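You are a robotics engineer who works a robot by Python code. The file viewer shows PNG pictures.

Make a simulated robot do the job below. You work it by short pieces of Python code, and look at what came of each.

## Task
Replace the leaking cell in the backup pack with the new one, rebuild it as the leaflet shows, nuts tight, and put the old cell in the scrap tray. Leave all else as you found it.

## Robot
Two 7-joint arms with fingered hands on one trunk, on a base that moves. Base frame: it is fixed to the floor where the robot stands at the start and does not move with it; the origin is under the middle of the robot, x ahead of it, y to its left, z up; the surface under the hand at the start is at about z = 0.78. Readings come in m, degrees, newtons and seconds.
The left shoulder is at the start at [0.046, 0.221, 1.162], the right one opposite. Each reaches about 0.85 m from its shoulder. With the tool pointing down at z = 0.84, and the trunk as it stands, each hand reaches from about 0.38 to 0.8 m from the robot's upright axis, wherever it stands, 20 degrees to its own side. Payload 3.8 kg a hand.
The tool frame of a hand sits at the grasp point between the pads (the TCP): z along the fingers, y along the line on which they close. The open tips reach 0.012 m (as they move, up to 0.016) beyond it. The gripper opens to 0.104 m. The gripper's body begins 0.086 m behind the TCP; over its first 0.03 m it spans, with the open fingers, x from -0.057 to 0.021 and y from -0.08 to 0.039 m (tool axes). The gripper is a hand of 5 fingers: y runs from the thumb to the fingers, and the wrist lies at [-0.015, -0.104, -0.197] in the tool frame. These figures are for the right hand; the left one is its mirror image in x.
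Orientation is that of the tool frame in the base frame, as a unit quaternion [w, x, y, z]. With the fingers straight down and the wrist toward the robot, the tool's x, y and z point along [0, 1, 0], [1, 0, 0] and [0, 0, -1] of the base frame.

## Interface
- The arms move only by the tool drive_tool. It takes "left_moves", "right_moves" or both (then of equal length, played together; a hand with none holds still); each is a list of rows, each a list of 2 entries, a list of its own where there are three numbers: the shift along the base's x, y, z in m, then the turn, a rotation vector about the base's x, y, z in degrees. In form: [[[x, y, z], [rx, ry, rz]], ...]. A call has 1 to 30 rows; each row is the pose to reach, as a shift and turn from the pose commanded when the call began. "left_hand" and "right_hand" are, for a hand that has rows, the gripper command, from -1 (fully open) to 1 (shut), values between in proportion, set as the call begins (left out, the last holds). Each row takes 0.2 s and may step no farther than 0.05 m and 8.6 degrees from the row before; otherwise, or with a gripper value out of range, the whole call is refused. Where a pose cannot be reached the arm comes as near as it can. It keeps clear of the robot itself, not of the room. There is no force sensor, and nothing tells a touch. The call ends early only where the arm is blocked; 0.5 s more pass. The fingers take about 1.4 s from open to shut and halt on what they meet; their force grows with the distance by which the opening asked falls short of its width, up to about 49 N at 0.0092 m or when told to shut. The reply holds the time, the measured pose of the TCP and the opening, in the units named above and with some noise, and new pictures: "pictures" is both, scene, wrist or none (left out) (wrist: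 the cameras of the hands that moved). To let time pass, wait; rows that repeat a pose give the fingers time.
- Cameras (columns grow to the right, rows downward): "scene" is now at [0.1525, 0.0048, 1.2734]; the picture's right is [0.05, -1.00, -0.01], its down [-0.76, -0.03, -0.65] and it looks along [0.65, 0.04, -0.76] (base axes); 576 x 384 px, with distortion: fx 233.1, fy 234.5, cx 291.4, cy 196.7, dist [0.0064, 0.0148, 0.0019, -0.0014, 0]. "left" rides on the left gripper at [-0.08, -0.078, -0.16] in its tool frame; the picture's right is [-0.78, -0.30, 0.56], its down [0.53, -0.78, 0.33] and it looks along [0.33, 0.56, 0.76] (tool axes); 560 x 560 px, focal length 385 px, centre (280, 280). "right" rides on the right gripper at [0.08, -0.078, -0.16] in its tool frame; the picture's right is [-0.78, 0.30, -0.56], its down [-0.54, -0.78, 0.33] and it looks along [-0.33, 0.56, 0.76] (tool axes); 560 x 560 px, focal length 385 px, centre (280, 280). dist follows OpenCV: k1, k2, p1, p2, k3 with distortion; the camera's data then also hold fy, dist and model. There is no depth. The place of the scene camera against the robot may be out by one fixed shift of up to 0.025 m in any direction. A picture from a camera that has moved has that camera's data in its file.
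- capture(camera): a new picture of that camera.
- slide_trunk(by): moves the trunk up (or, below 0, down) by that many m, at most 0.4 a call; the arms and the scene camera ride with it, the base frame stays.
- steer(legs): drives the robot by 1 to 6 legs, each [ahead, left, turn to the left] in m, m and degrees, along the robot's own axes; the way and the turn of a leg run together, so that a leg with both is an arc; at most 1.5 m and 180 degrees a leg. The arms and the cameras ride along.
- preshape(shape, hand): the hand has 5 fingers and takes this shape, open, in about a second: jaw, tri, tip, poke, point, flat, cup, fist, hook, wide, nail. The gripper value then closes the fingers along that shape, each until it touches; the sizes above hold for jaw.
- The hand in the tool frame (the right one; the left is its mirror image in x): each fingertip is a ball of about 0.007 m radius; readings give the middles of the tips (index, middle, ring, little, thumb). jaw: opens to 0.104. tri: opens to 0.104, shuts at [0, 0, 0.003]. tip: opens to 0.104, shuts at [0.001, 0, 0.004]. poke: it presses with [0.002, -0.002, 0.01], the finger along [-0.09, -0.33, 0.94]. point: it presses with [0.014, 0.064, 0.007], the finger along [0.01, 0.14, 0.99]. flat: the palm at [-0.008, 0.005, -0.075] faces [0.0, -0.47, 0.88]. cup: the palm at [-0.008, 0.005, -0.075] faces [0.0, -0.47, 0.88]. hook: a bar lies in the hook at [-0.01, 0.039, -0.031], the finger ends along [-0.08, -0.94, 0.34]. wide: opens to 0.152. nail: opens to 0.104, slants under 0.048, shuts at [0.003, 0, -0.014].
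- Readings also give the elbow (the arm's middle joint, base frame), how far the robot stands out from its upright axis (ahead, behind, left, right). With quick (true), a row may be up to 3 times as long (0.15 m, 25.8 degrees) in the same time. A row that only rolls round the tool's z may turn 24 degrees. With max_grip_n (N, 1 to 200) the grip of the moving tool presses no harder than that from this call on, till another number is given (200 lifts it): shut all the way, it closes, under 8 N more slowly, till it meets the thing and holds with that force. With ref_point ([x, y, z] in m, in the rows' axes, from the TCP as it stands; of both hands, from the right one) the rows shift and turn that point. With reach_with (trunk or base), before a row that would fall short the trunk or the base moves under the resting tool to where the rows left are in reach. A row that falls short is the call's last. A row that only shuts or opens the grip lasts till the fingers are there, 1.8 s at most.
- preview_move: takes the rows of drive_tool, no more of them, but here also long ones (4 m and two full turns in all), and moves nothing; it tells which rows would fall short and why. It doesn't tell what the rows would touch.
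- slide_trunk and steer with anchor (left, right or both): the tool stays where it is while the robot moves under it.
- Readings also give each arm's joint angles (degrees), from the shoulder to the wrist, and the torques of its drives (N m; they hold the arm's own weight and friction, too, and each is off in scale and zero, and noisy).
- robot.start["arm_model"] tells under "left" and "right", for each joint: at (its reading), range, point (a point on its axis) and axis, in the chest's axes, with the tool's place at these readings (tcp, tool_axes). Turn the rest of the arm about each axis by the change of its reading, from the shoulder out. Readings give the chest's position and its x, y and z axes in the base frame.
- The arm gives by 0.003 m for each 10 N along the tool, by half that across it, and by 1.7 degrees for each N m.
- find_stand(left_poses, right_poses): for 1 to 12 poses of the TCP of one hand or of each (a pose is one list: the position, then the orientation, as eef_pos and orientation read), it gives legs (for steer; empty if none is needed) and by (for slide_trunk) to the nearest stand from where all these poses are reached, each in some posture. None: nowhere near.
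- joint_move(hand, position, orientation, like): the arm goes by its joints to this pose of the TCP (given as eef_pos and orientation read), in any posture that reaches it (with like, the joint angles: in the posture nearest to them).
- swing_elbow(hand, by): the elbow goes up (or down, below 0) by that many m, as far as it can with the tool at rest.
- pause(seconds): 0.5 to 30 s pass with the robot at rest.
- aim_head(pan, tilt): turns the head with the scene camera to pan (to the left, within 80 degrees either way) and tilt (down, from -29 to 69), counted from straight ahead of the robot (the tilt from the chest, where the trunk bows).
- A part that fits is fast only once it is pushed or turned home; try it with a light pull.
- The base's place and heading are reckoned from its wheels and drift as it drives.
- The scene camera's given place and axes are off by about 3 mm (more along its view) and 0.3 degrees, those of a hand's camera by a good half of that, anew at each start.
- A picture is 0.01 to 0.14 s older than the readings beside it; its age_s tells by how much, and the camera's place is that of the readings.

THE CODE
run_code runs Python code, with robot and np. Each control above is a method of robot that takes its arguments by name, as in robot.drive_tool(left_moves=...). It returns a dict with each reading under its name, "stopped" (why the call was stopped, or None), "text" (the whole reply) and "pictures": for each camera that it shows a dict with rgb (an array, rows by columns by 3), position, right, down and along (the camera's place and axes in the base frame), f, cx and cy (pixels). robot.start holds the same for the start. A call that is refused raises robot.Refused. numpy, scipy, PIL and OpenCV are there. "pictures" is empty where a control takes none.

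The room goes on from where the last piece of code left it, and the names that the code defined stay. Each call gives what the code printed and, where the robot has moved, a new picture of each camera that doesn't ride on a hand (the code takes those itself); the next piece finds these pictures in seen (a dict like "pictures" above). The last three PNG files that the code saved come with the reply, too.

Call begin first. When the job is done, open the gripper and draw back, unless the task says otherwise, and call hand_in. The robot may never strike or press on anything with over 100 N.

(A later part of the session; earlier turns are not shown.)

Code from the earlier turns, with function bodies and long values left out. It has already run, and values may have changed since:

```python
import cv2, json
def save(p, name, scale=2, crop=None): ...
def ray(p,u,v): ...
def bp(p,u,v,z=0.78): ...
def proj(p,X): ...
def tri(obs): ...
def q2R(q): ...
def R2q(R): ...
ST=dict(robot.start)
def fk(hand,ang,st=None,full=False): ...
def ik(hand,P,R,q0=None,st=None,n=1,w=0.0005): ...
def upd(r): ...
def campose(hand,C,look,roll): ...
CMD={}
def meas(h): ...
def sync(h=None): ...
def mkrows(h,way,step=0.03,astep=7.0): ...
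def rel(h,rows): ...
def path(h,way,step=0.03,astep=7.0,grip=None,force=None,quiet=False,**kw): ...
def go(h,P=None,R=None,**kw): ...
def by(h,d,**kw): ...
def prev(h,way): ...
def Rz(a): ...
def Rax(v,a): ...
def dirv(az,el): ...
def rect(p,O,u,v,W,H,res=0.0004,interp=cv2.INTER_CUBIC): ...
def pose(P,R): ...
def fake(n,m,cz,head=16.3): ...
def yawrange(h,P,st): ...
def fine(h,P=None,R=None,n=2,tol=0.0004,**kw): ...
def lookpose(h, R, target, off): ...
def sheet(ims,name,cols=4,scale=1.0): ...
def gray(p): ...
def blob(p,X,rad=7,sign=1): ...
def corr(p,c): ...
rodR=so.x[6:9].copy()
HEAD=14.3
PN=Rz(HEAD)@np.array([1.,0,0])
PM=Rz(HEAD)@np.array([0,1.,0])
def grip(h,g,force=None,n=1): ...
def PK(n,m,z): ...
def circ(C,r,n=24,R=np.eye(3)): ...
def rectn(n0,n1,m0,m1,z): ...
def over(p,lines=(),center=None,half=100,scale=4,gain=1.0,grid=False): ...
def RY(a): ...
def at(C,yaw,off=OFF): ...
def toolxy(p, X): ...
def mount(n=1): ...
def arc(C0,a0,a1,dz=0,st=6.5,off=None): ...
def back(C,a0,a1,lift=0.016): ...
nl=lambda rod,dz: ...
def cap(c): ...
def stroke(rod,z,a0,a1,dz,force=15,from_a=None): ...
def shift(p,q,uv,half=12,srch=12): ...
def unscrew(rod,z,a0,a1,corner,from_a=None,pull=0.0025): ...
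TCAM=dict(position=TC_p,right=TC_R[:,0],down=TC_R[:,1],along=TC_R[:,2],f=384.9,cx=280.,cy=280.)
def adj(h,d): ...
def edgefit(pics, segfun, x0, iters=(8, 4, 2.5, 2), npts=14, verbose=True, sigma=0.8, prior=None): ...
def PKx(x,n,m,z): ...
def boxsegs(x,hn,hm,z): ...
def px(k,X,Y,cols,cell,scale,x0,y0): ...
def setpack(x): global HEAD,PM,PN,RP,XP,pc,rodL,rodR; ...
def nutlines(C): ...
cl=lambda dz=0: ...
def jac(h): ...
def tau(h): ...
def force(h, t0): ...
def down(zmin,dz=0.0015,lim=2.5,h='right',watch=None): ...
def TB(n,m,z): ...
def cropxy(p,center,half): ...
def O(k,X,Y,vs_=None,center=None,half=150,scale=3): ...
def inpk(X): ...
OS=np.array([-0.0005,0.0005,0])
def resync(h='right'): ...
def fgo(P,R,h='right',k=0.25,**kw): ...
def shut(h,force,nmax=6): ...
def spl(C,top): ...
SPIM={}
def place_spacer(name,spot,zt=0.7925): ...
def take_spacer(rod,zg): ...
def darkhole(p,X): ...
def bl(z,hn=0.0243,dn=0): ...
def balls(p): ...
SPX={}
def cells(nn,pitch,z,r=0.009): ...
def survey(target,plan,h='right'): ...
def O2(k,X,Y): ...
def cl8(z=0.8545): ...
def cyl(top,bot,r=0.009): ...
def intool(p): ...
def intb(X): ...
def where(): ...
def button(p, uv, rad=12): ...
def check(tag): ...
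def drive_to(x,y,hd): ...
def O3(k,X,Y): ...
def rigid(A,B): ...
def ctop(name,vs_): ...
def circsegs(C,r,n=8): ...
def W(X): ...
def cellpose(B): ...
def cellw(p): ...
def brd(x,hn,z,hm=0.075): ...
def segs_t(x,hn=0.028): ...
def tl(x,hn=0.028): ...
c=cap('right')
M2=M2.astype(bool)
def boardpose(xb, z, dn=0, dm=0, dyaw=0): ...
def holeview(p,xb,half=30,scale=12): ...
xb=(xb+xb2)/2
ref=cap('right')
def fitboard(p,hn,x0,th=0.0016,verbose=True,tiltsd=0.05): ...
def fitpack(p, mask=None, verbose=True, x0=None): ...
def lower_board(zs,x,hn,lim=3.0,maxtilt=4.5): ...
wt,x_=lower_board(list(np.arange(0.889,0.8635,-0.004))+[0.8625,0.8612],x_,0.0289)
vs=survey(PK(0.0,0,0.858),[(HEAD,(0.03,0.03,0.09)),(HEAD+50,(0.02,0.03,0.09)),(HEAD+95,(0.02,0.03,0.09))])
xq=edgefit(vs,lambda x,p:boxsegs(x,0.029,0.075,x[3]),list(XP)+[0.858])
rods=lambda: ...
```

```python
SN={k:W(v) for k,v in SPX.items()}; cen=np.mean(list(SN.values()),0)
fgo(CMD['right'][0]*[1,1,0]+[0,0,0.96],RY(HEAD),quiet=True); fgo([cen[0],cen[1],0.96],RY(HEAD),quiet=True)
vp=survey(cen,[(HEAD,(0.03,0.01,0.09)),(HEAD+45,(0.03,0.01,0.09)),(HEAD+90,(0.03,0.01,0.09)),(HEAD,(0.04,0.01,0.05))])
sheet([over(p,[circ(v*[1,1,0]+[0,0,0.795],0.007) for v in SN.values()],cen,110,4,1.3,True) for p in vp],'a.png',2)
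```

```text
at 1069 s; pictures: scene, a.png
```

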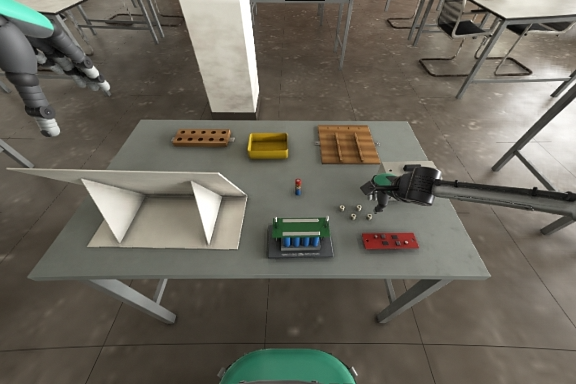

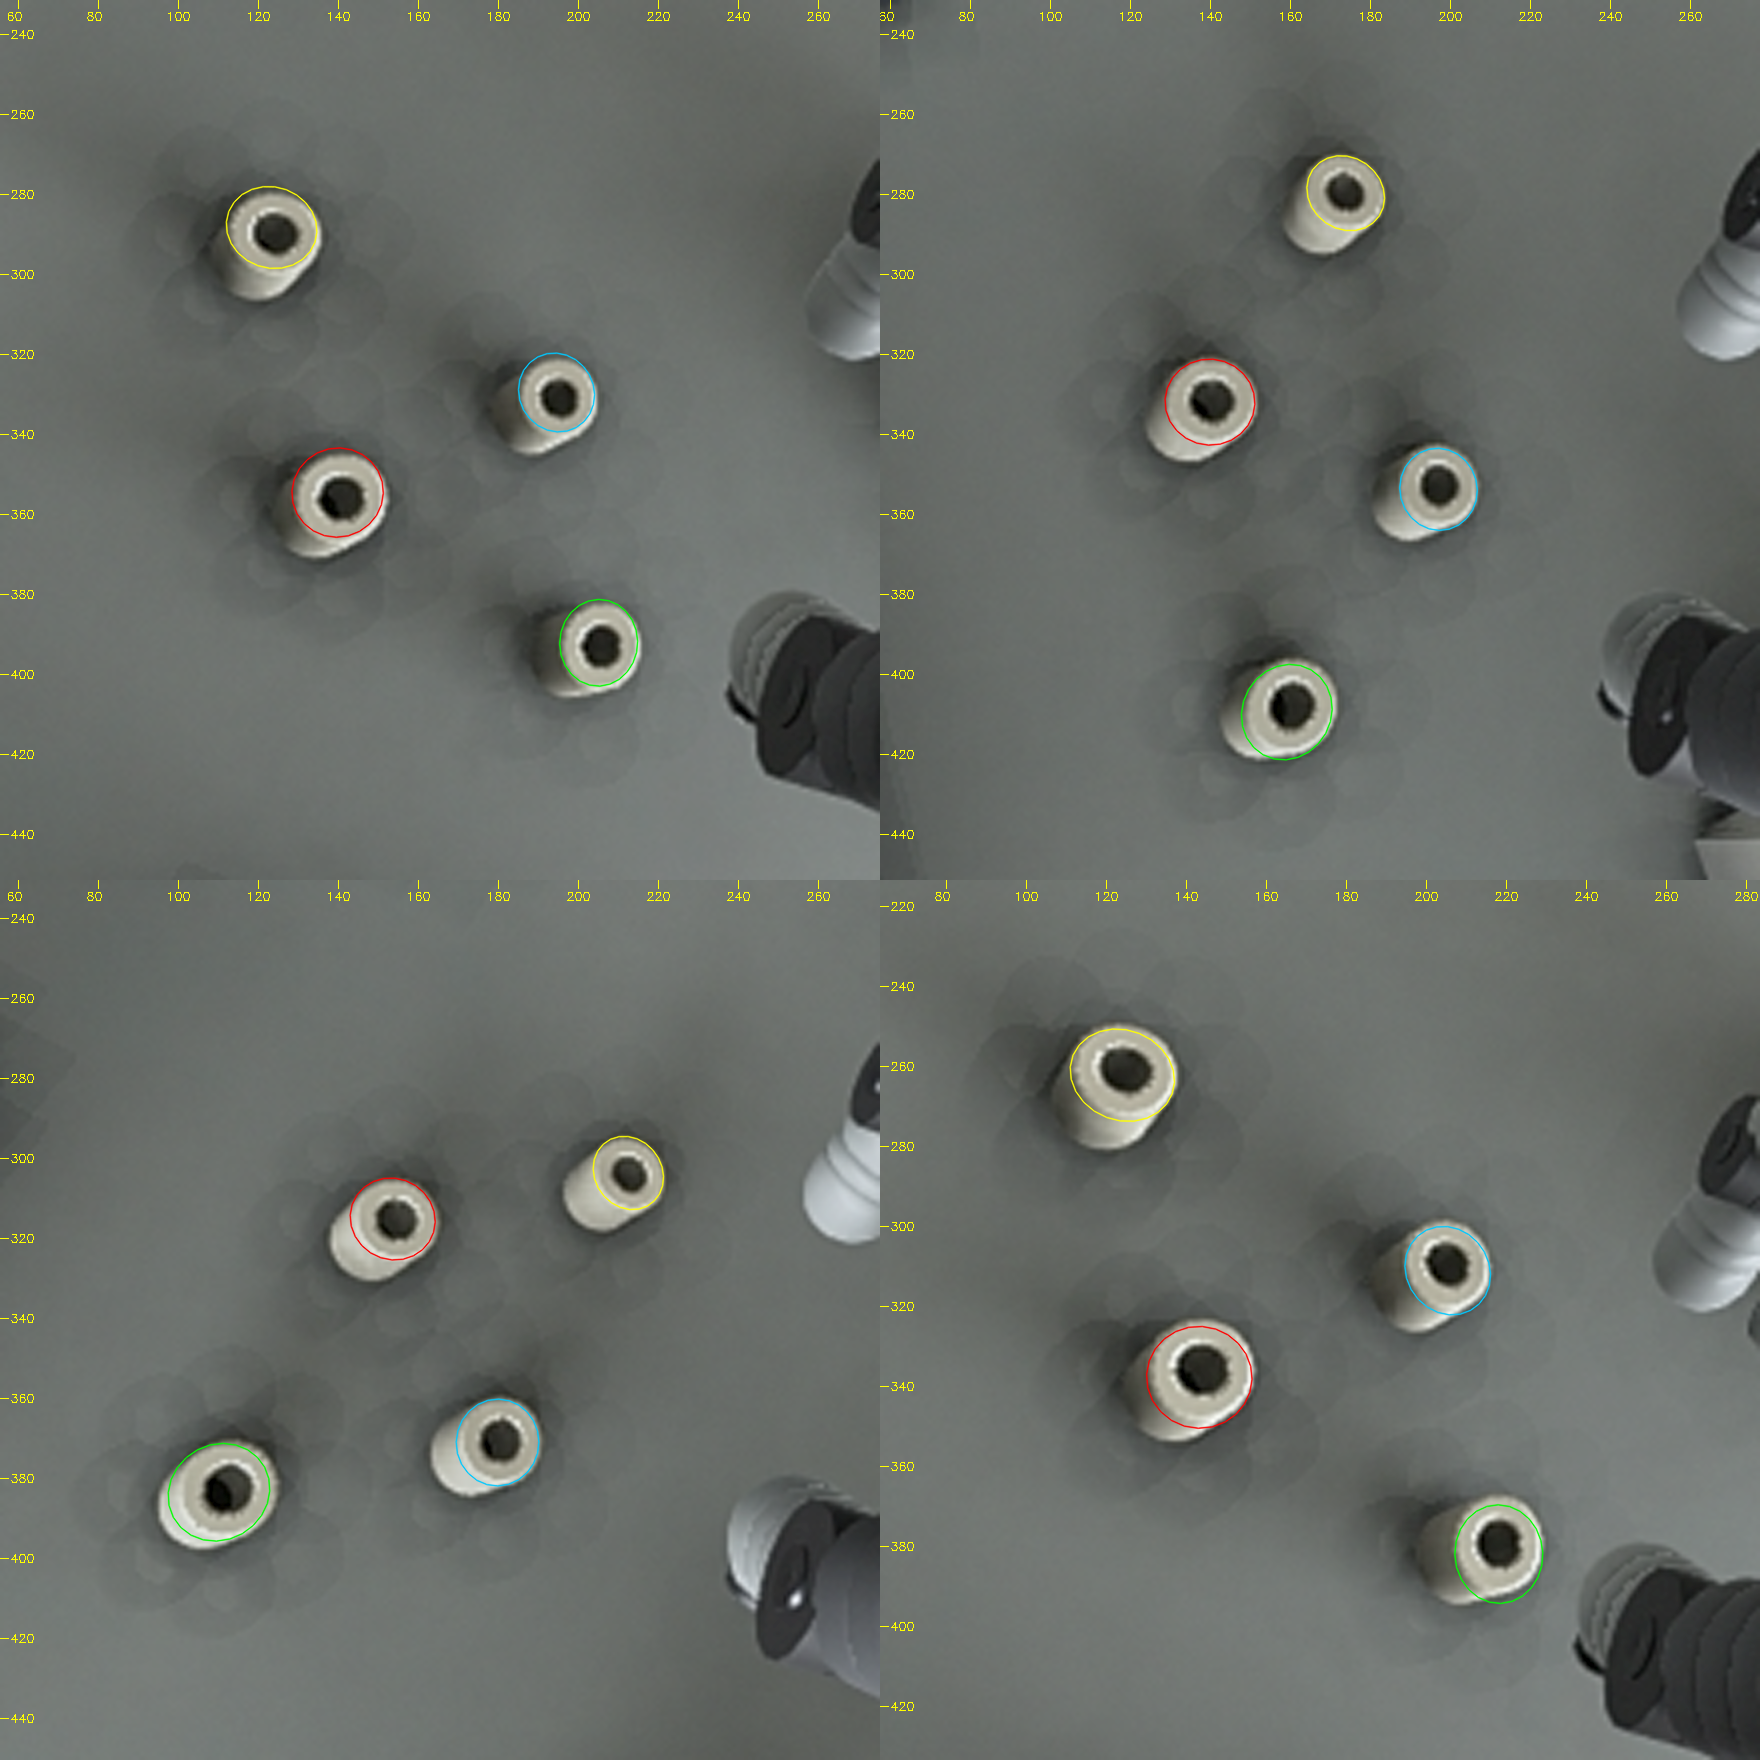

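```python
def bore(p,uv,rad=8,half=16):
    u,v=int(round(uv[0])),int(round(uv[1])); g=p['rgb'][v-half:v+half+1,u-half:u+half+1].astype(np.float32).mean(2)
    g=cv2.resize(g,None,fx=4,fy=4,interpolation=cv2.INTER_CUBIC); hi=np.percentile(g,85); c=4*half
    lo=g[c-4*rad:c+4*rad,c-4*rad:c+4*rad].min(); m=(g<lo+0.55*(hi-lo)).astype(np.uint8)
    n,lab,stt,cen=cv2.connectedComponentsWithStats(m,connectivity=4); best=None
    for i in range(1,n):
        if 16*30<stt[i,4]<16*320 and stt[i,0]>0 and stt[i,1]>0:
            q=(cen[i]+0.5)/4-0.5+[u-half,v-half]; d=np.linalg.norm(q-uv)
            if d<rad and (best is None or d<best[0]): best=(d,q,stt[i,4]/16)
    return None if best is None else best[1]
for k in SN:
    X=SN[k]*[1,1,0]+[0,0,0.795]; ob=[(p,*bore(p,proj(p,X))) for p in vp]
    Y,res=tri(ob); Z=np.array([bp(*o,0.795) for o in ob]); print(k,Y,res,Z.mean(0),Z.std(0)); SN[k]=Z.mean(0)
def pick_spacer(k):
    S=SN[k]
    fgo(CMD['right'][0]*[1,1,0]+[0,0,max(CMD['right'][0][2],0.85)],RY(HEAD),quiet=True)
    fgo(*at([S[0],S[1],max(0.85,CMD['right'][0][2])],HEAD,OS),quiet=True)
    fgo(*at([S[0],S[1],0.812],HEAD,OS),step=0.025,quiet=True)
    fgo(*at([S[0],S[1],0.7928],HEAD,OS),step=0.007); a=cap('right')
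    shut('right',8); b=cap('right')
    by('right',[0,0,0.006],step=0.003,quiet=True); by('right',[0,0,0.05],step=0.015,quiet=True); d=cap('right'); print(ST['right_fingertips'])
    print([bore(x,(275,350)) for x in (a,b,d)])
    return [a,b,d]
ps=pick_spacer('LR')
sheet([over(x,[],(272,350),45,7,1.3,True) for x in ps+[SPIM['LR','held']]],'a.png',3)
```

```text
UR [ 0.6045 -0.1728  0.7956] [0.0011 0.0001 0.0004 0.0008] [ 0.6047 -0.1727  0.795 ] [0.0004 0.0006 0.    ]
UL [ 0.6184 -0.2199  0.7961] [0.0013 0.0002 0.0004 0.0008] [ 0.6187 -0.2199  0.795 ] [0.0004 0.0007 0.    ]
LR [ 0.6427 -0.1854  0.796 ] [0.0012 0.0003 0.0004 0.0008] [ 0.6431 -0.1853  0.795 ] [0.0004 0.0007 0.    ]
LL [ 0.6257 -0.1342  0.7955] [0.0009 0.0004 0.0004 0.0008] [ 0.6259 -0.134   0.795 ] [0.0004 0.0006 0.    ]
right at [ 0.6424 -0.184   0.7927] err [-0.0448  0.9387 -0.1   ] aerr [ 0.1  0.1 -0. ] w 0.0305 q [68.8, 42.5, -107.8, 77.4, 33.3, -32.8, 73.9]
shut 5 0.0051 [[0.0094, 0.0128, 0.0039], [-0.0094, 0.0058, 0.003], [-0.0246, -0.0037, -0.0645], [-0.0365, -0.005, -0.0707], [0.0, -0.0084, 0.0022]]
[[0.0094, 0.0128, 0.0039], [-0.0094, 0.0058, 0.003], [-0.0246, -0.0037, -0.0645], [-0.0365, -0.005, -0.0707], [-0.0012, -0.0081, 0.003]]
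[array([272.8925, 351.0866]), None, None]
at 1079 s; pictures: scene, a.png
```

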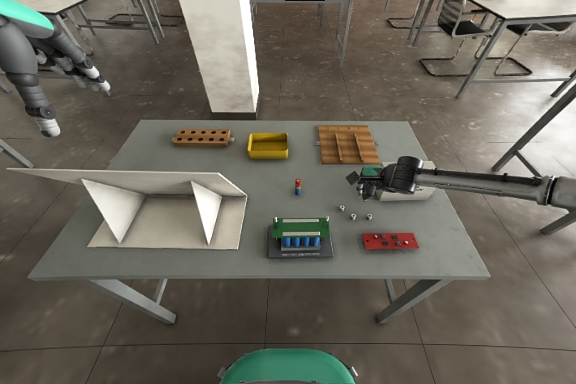

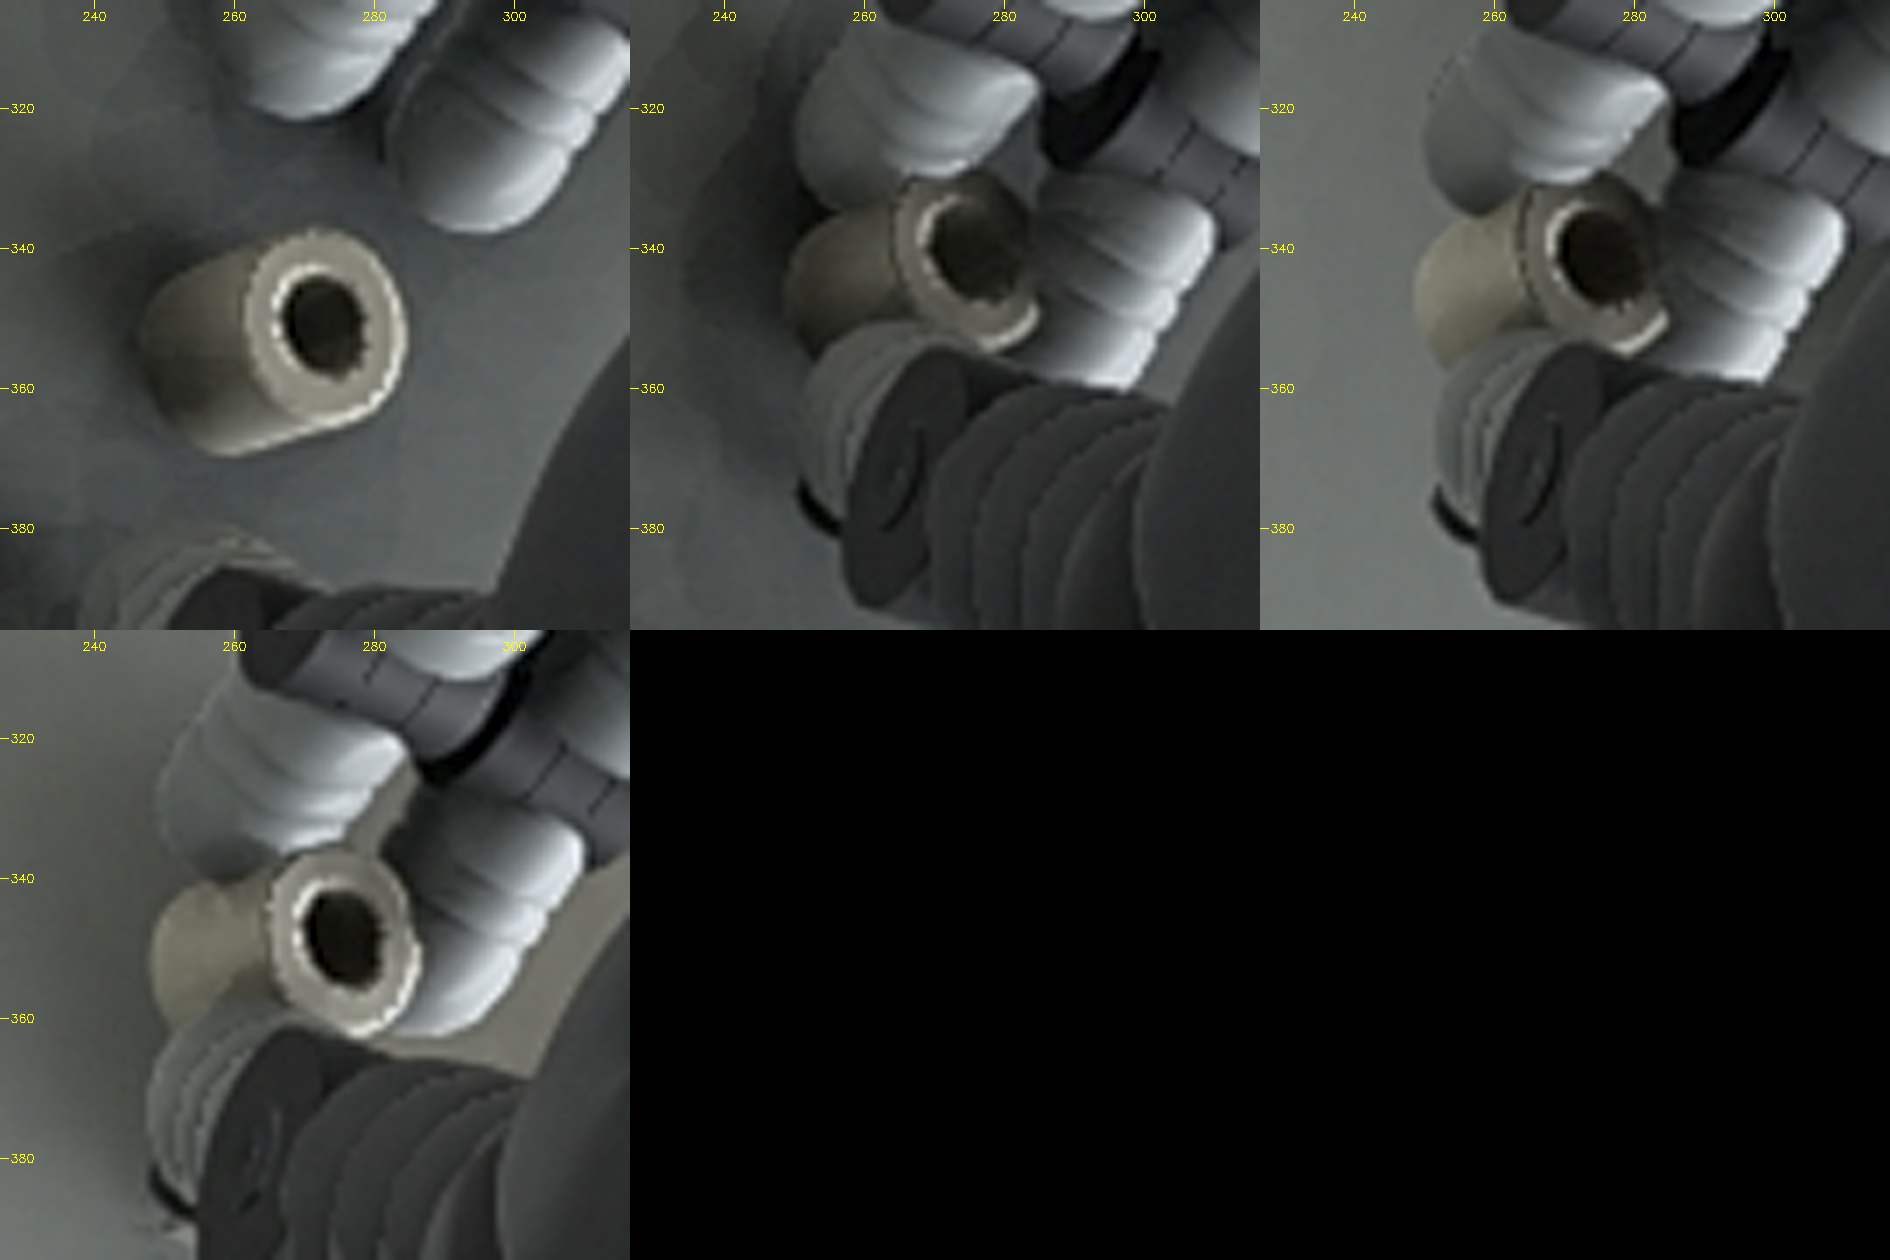

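```python
def spcl(top,bot): 
    return cyl(top,bot,0.0072)+[cyl(top,bot,0.0036)[0]]
d=ps[2]
top=bp(TCAM,275.3,341.8,-0.0022); bot=top+[0,0,0.015]; print(top)
top0=bp(TCAM,272.9,351.1,-0.0022); print(top0)
sheet([over(intool(ps[0]),spcl(top0,top0+[0,0,0.015]),(270,350),30,14,1.6,True),over(intool(d),spcl(top,bot),(270,345),30,14,1.6,True)],'a.png',2)
```

```text
[ 0.0016  0.0052 -0.0022]
[ 0.0011  0.0002 -0.0022]
at 1079 s; pictures: a.png
```

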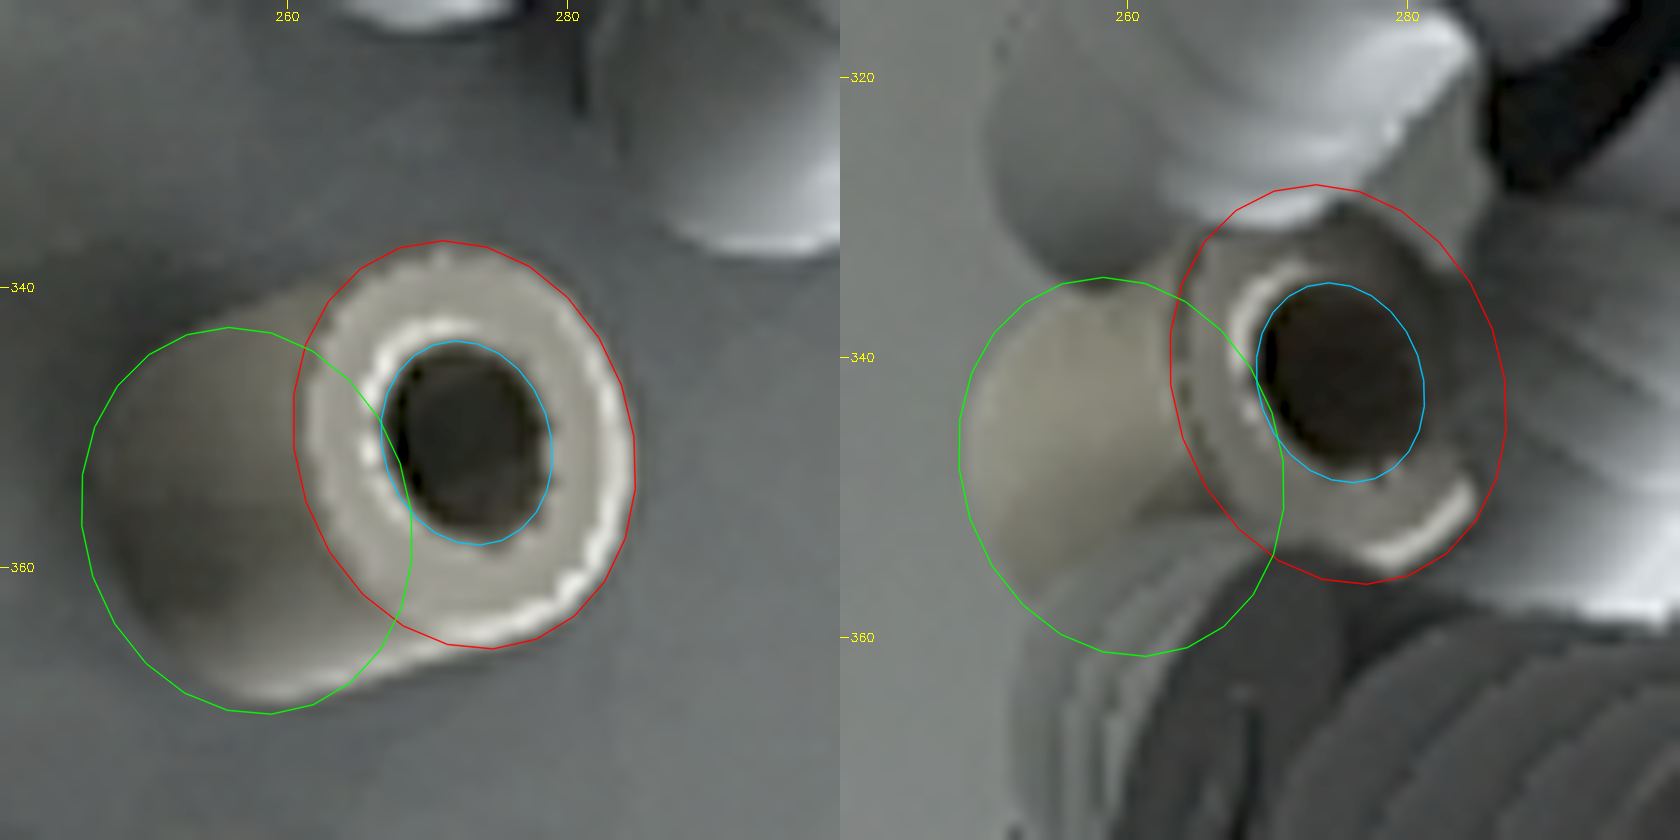

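```python
SOFF=top.copy()   # top centre of the spacer in the tool frame
RZ=0.9072
def over_rod(rod,off,h,yaw=None,**kw):
    # the part's foot (tool offset off) h above the rod's tip
    R=RY(HEAD if yaw is None else yaw); return fgo(np.array([rod[0],rod[1],RZ+h])-R@off,R,**kw)
def rodtool(rod,z=None):
    P,R=CMD['right']; return R.T@(np.array([rod[0],rod[1],RZ if z is None else z])-P)
def rodl(rod):
    t=rodtool(rod); return [circ(t,0.002),circ(t+[0,0,0.004],0.003),circ(t+[0,0,0.0175],0.003)]
foot=SOFF+[0,0,0.015]
fgo(CMD['right'][0]*[1,1,0]+[0,0,0.96],RY(HEAD),quiet=True)
over_rod(rodR,foot,0.04,quiet=True); over_rod(rodR,foot,0.022,step=0.01); a=cap('right'); La=rodl(rodR)
over_rod(rodR,foot,0.003,step=0.006); b=cap('right'); Lb=rodl(rodR)
sheet([over(intool(x),L+spcl(SOFF,foot)[1:],(250,352),36,13,1.5,True) for x,L in ((a,La),(b,Lb))],'a.png',2)
```

```text
right at [ 0.4948 -0.0999  0.942 ] err [ 0.136  0.479 -0.   ] aerr [-0.  0. -0.] w 0.0041 q [83.8, 47.7, -107.5, 121.1, 33.8, -67.7, 88.8]
right at [ 0.4949 -0.1006  0.9233] err [ 0.236 -0.221  0.3  ] aerr [-0.  0. -0.] w 0.0041 q [81.3, 46.8, -108.2, 119.3, 31.0, -66.5, 89.9]
at 1084 s; pictures: scene, a.png
```

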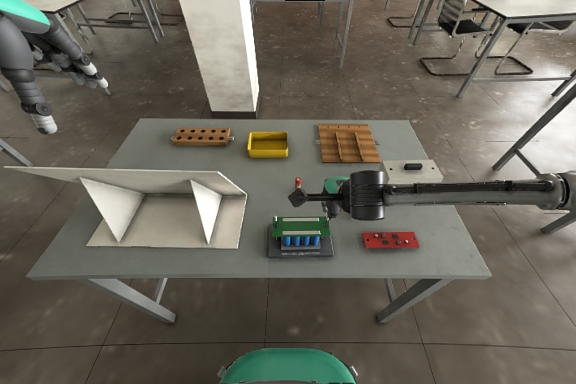

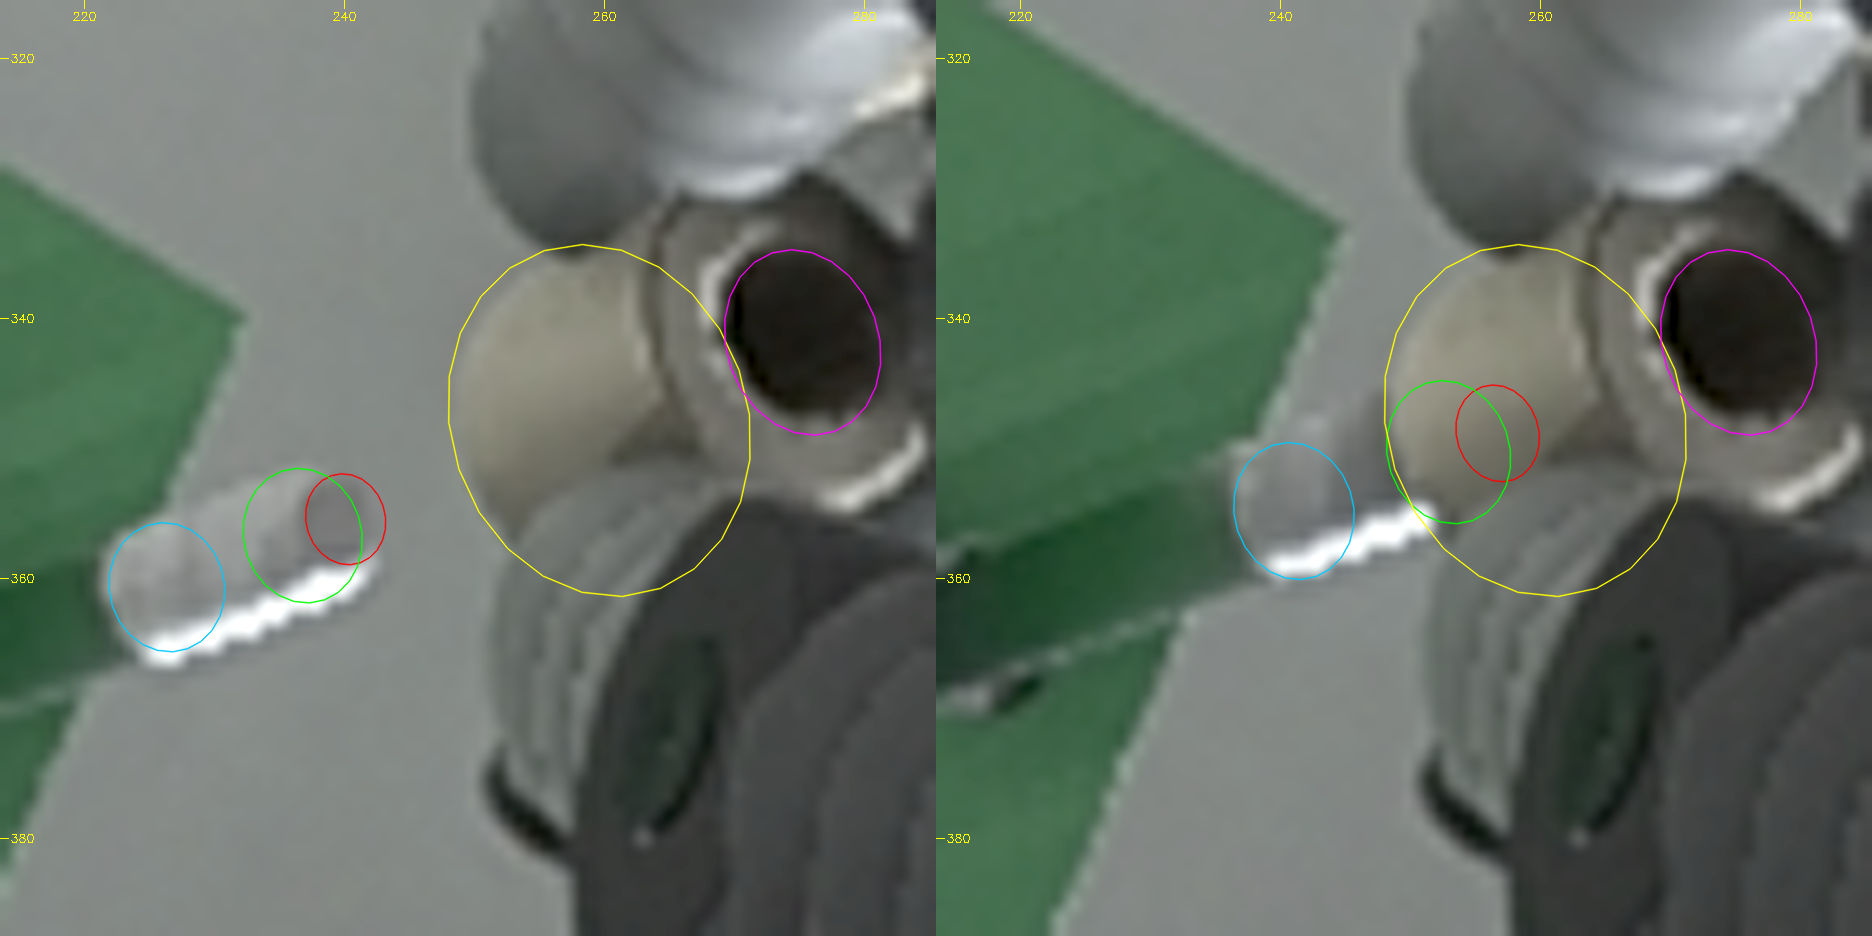

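```python
def lower_part(zs,uv=(256,347),lim=2.5,smax=1.6,half=8):
    t0=tau('right'); ref=cap('right'); out=[ref]; ok=True
    for z in zs:
        go('right',CMD['right'][0]*[1,1,0]+[0,0,z],None,quiet=True,step=0.004); p=cap('right'); out.append(p); F=force('right',t0)
        s,m=shift(ref,p,uv,half=half,srch=6)
        print(round(z,4),'F',F.round(1),'shift',s.round(1),round(m,2),ST['right_width'])
        if F[2]<-lim or (np.abs(s).max()>smax and m>0.8): print('halt'); ok=False; break
    return ok,out
z0=CMD['right'][0][2]
ok,wt=lower_part(z0-0.0015*np.arange(1,8),uv=(268,342))
sheet([over(x,[],(260,350),30,8,1.5,True) for x in wt],'a.png',4)
```

```text
0.9216 F [-0.6 -0.4  0.9] shift [0. 0.] 1.0 0.0041
0.9201 F [ 0.1  0.2 -0.1] shift [ 0. -0.] 1.0 0.0041
0.9186 F [-0.6 -0.4 -0.5] shift [ 0.1 -0. ] 0.98 0.0041
0.9171 F [-0.5 -0.2 -0. ] shift [ 0.1 -0.1] 0.99 0.0041
0.9156 F [-1.2 -1.4  0.2] shift [ 0.1 -0.2] 0.97 0.0041
0.9141 F [-0.4 -0.2 -0.4] shift [ 0.1 -0.2] 0.97 0.0041
0.9126 F [-0.3 -0.   0.1] shift [ 0.1 -0.2] 0.97 0.0041
at 1088 s; pictures: scene, a.png
```

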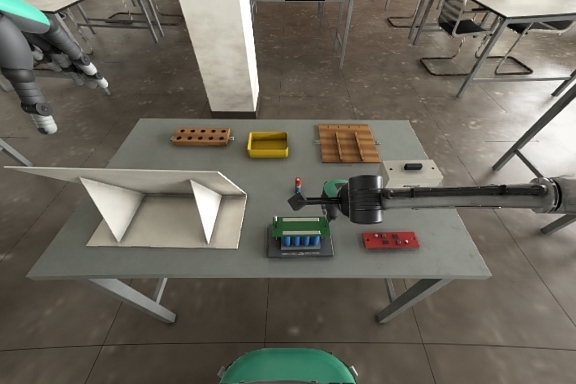

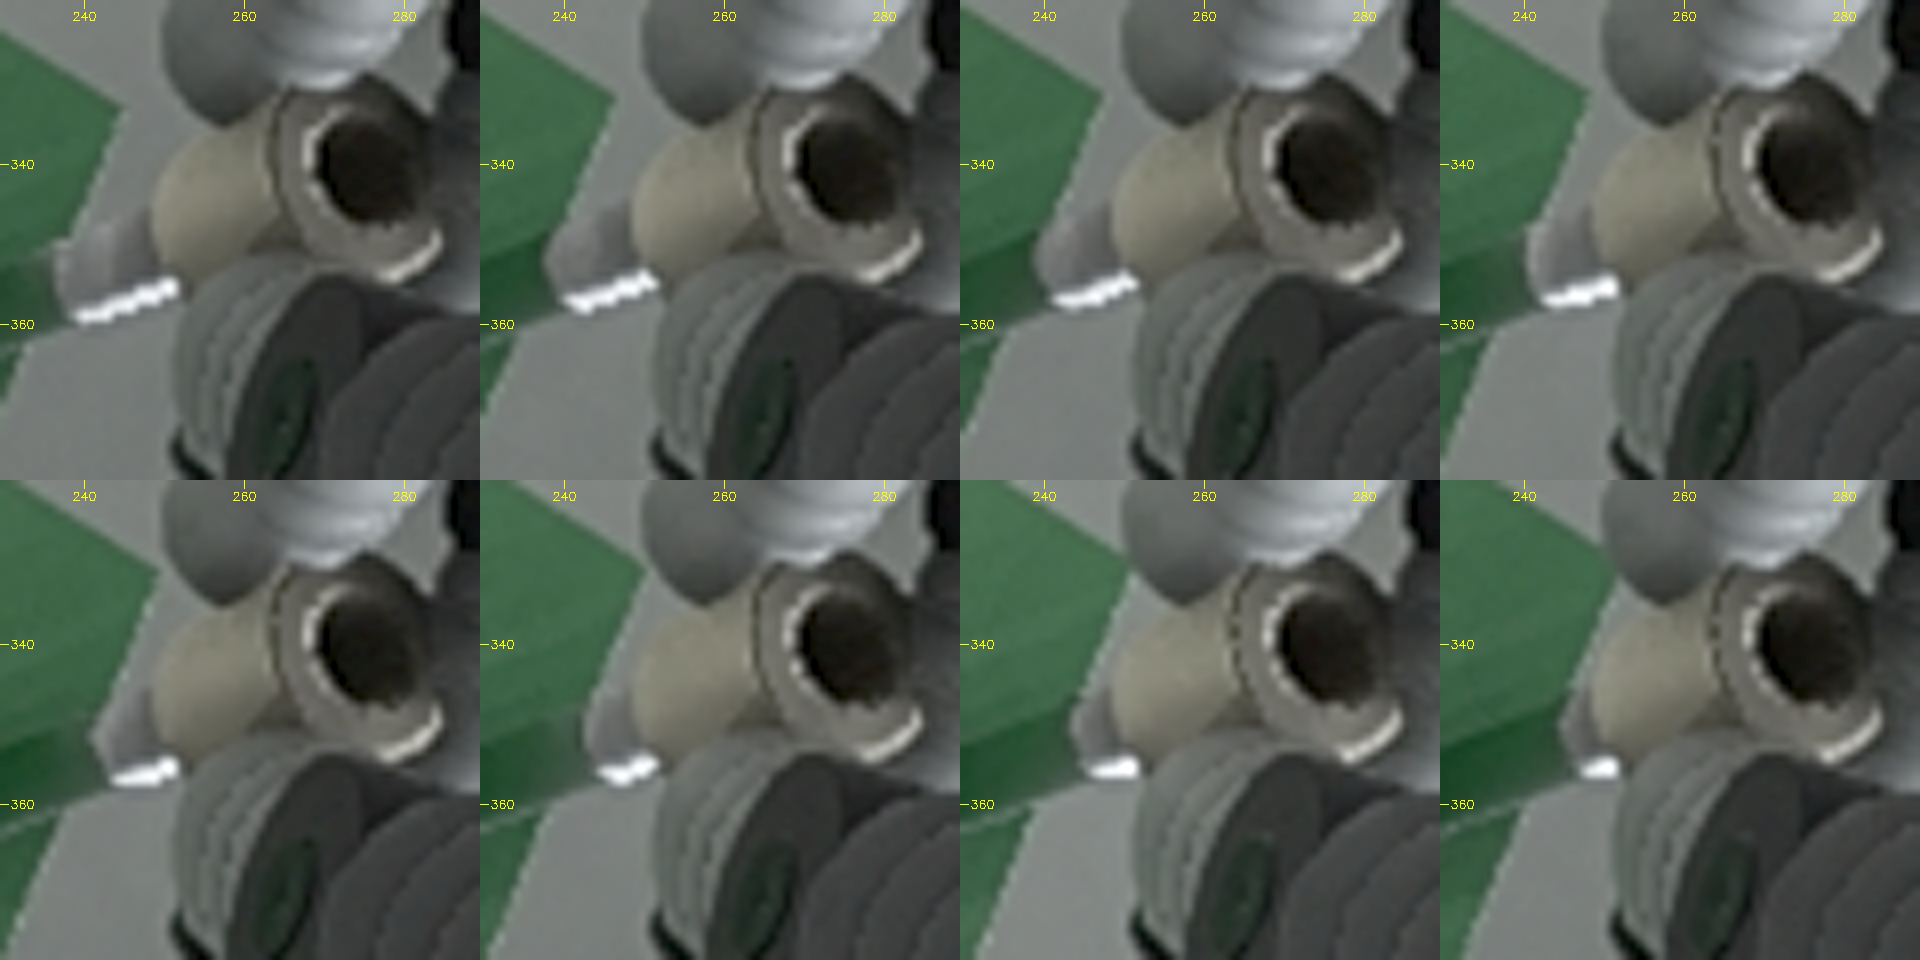

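```python
ok,wt=lower_part(list(np.arange(0.908,0.875,-0.004))+[0.874,0.8725,0.8712],uv=(256,345),smax=2.0,half=7)
sheet([over(x,[],(268,345),40,6,1.5,True) for x in wt],'a.png',4)
```

```text
0.908 F [-0.9 -0.7  0.4] shift [ 2.9 -0.3] 0.84 0.0041
halt
at 1089 s; pictures: scene, a.png
```

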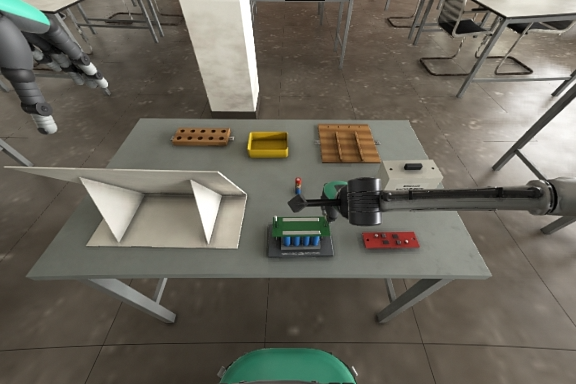

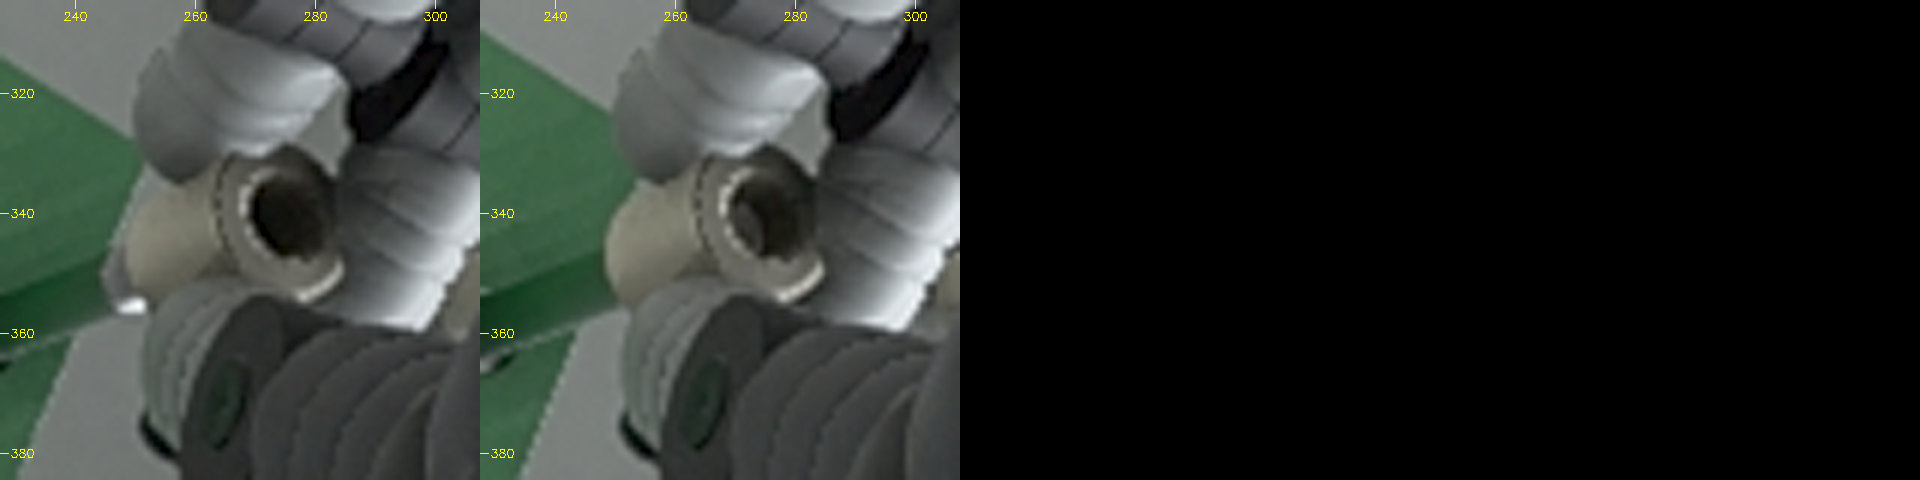

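```python
ok,wt=lower_part(list(np.arange(0.904,0.875,-0.004))+[0.874,0.8725,0.8712],uv=(262,342),smax=9,half=7)
sheet([over(x,[],(275,345),40,6,1.5,True) for x in wt],'a.png',4)
```

```text
0.904 F [ 0.8 -0.1 -1.3] shift [0.8 1.3] 0.66 0.0041
0.9 F [ 0.6  0.6 -5.3] shift [1.1 0.6] 0.63 0.0041
halt
at 1090 s; pictures: scene, a.png
```

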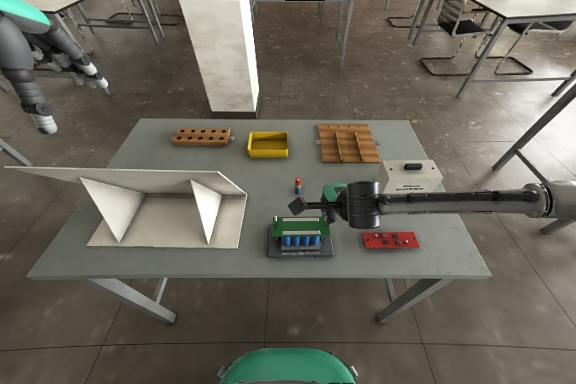

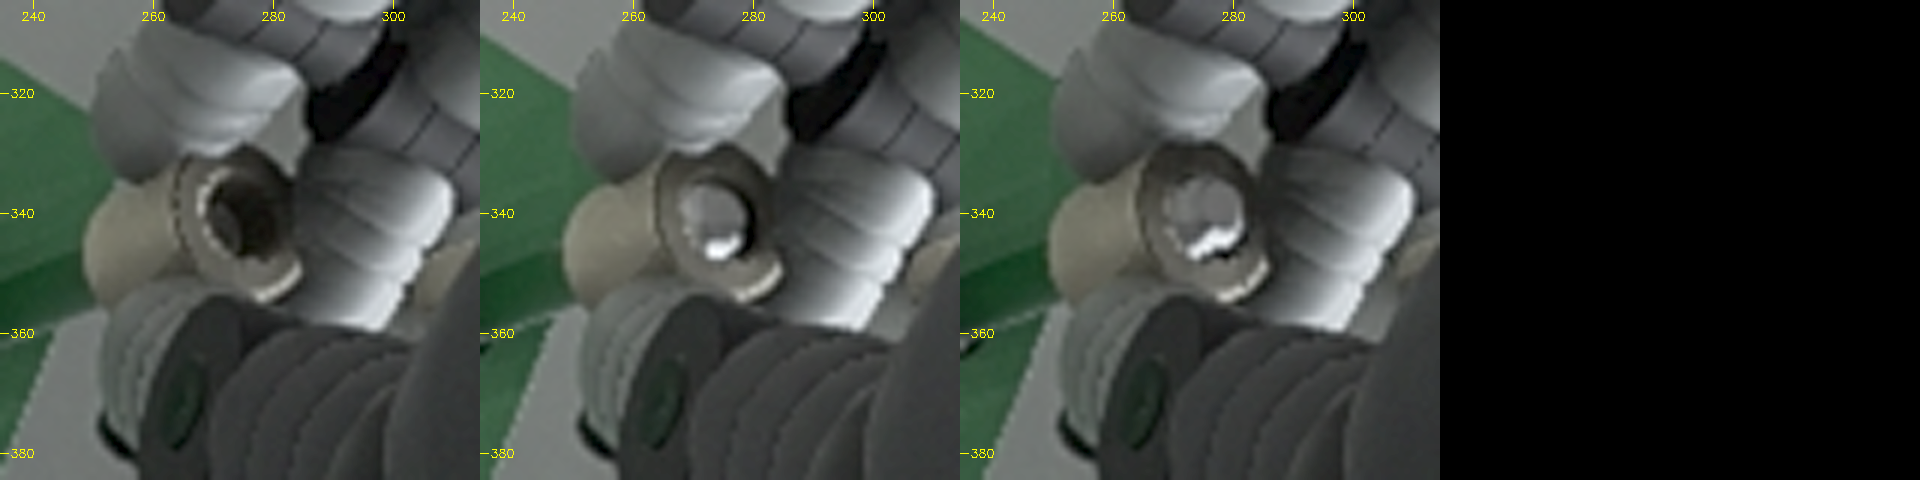

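```python
by('right',[0,0,0.002],quiet=True)
grip('right',1,force=2.5,n=2); print(ST['right_fingertips'])
ok,wt=lower_part(list(np.arange(0.900,0.875,-0.003))+[0.874,0.8725,0.8712],uv=(262,342),smax=9,half=7,lim=4.5)
sheet([over(x,[],(275,345),40,6,1.5,True) for x in wt],'a.png',4)
```

```text
[[0.0094, 0.0128, 0.0039], [-0.0094, 0.0058, 0.003], [-0.0248, -0.0063, -0.0628], [-0.0361, -0.0053, -0.0679], [-0.0008, -0.0092, 0.0028]]
0.9 F [ 0.1  0.5 -2.1] shift [-1.2 -0.2] 0.91 0.0031
0.897 F [-0.5  0.4 -3.5] shift [ 0.3 -0.4] 0.79 0.0029
0.894 F [ 0.1 -0.1  2. ] shift [ 1.6 -1.2] 0.82 0.0028
0.891 F [-1.5 -1.   2.6] shift [ 1.6 -1.6] 0.78 0.0029
0.888 F [-0.3  0.3  1.1] shift [ 1.7 -2.5] 0.74 0.0042
0.885 F [-0.3  0.2  1.5] shift [ 1.7 -2.3] 0.73 0.0043
0.882 F [-0.9 -0.3  1.6] shift [ 1.8 -2.3] 0.8 0.0043
0.879 F [0.1 0.2 1.7] shift [ 1.8 -2.3] 0.8 0.0043
0.876 F [-1.  -0.5  1.8] shift [ 1.6 -2.4] 0.57 0.0043
0.874 F [0.1 0.5 1.2] shift [ 1.4 -2.5] 0.53 0.0043
0.8725 F [-0.2  0.2  1.6] shift [ 1.3 -2.7] 0.49 0.0043
0.8712 F [-1.3 -0.7  2.2] shift [ 1.3 -2.6] 0.45 0.0043
at 1098 s; pictures: scene, a.png
```

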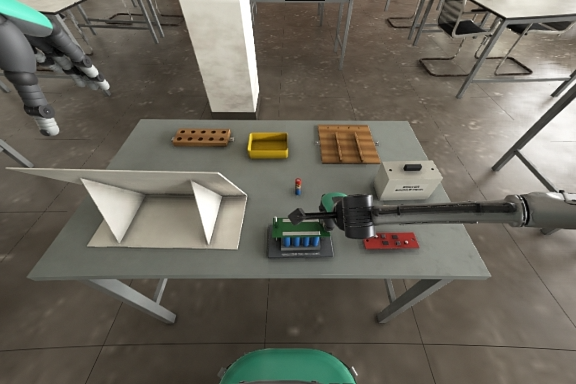

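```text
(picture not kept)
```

```python
down(0.8695,dz=0.001,lim=2.0)
grip('right',0.42,n=3); a=cap('right')
by('right',[0,0,0.055],step=0.008,quiet=True); b=cap('right')
fgo(CMD['right'][0]*[1,1,0]+[0,0,0.95],RY(HEAD),quiet=True)
OS=np.array([0.0,0.002,0])
ps=pick_spacer('LL')
sheet([over(x,[],(262,350),60,5,1.3,True) for x in (a,b)]+[over(x,[],(272,345),30,10,1.6,True) for x in ps],'a.png',3)
```

```text
z 0.8702 meas 0.8713 F [-0.5 -0.  -2.4]
right at [ 0.6234 -0.1341  0.7927] err [-0.6007  0.5744 -0.1   ] aerr [-0.2 -0.   0.1] w 0.0306 q [69.3, 36.7, -108.9, 78.3, 30.7, -38.0, 79.8]
shut 2 0.0031 [[0.0093, 0.0049, 0.0043], [-0.0092, 0.0085, 0.0042], [-0.0245, -0.0051, -0.0651], [-0.0366, -0.0053, -0.071], [-0.0005, -0.0105, 0.0035]]
[[0.0093, 0.0049, 0.0043], [-0.0092, 0.0085, 0.0042], [-0.0245, -0.0051, -0.0651], [-0.0366, -0.0053, -0.071], [-0.0005, -0.0105, 0.0035]]
[array([273.067 , 347.4911]), array([277.9174, 351.497 ]), array([277.9013, 351.3329])]
at 1113 s; pictures: scene, a.png
```

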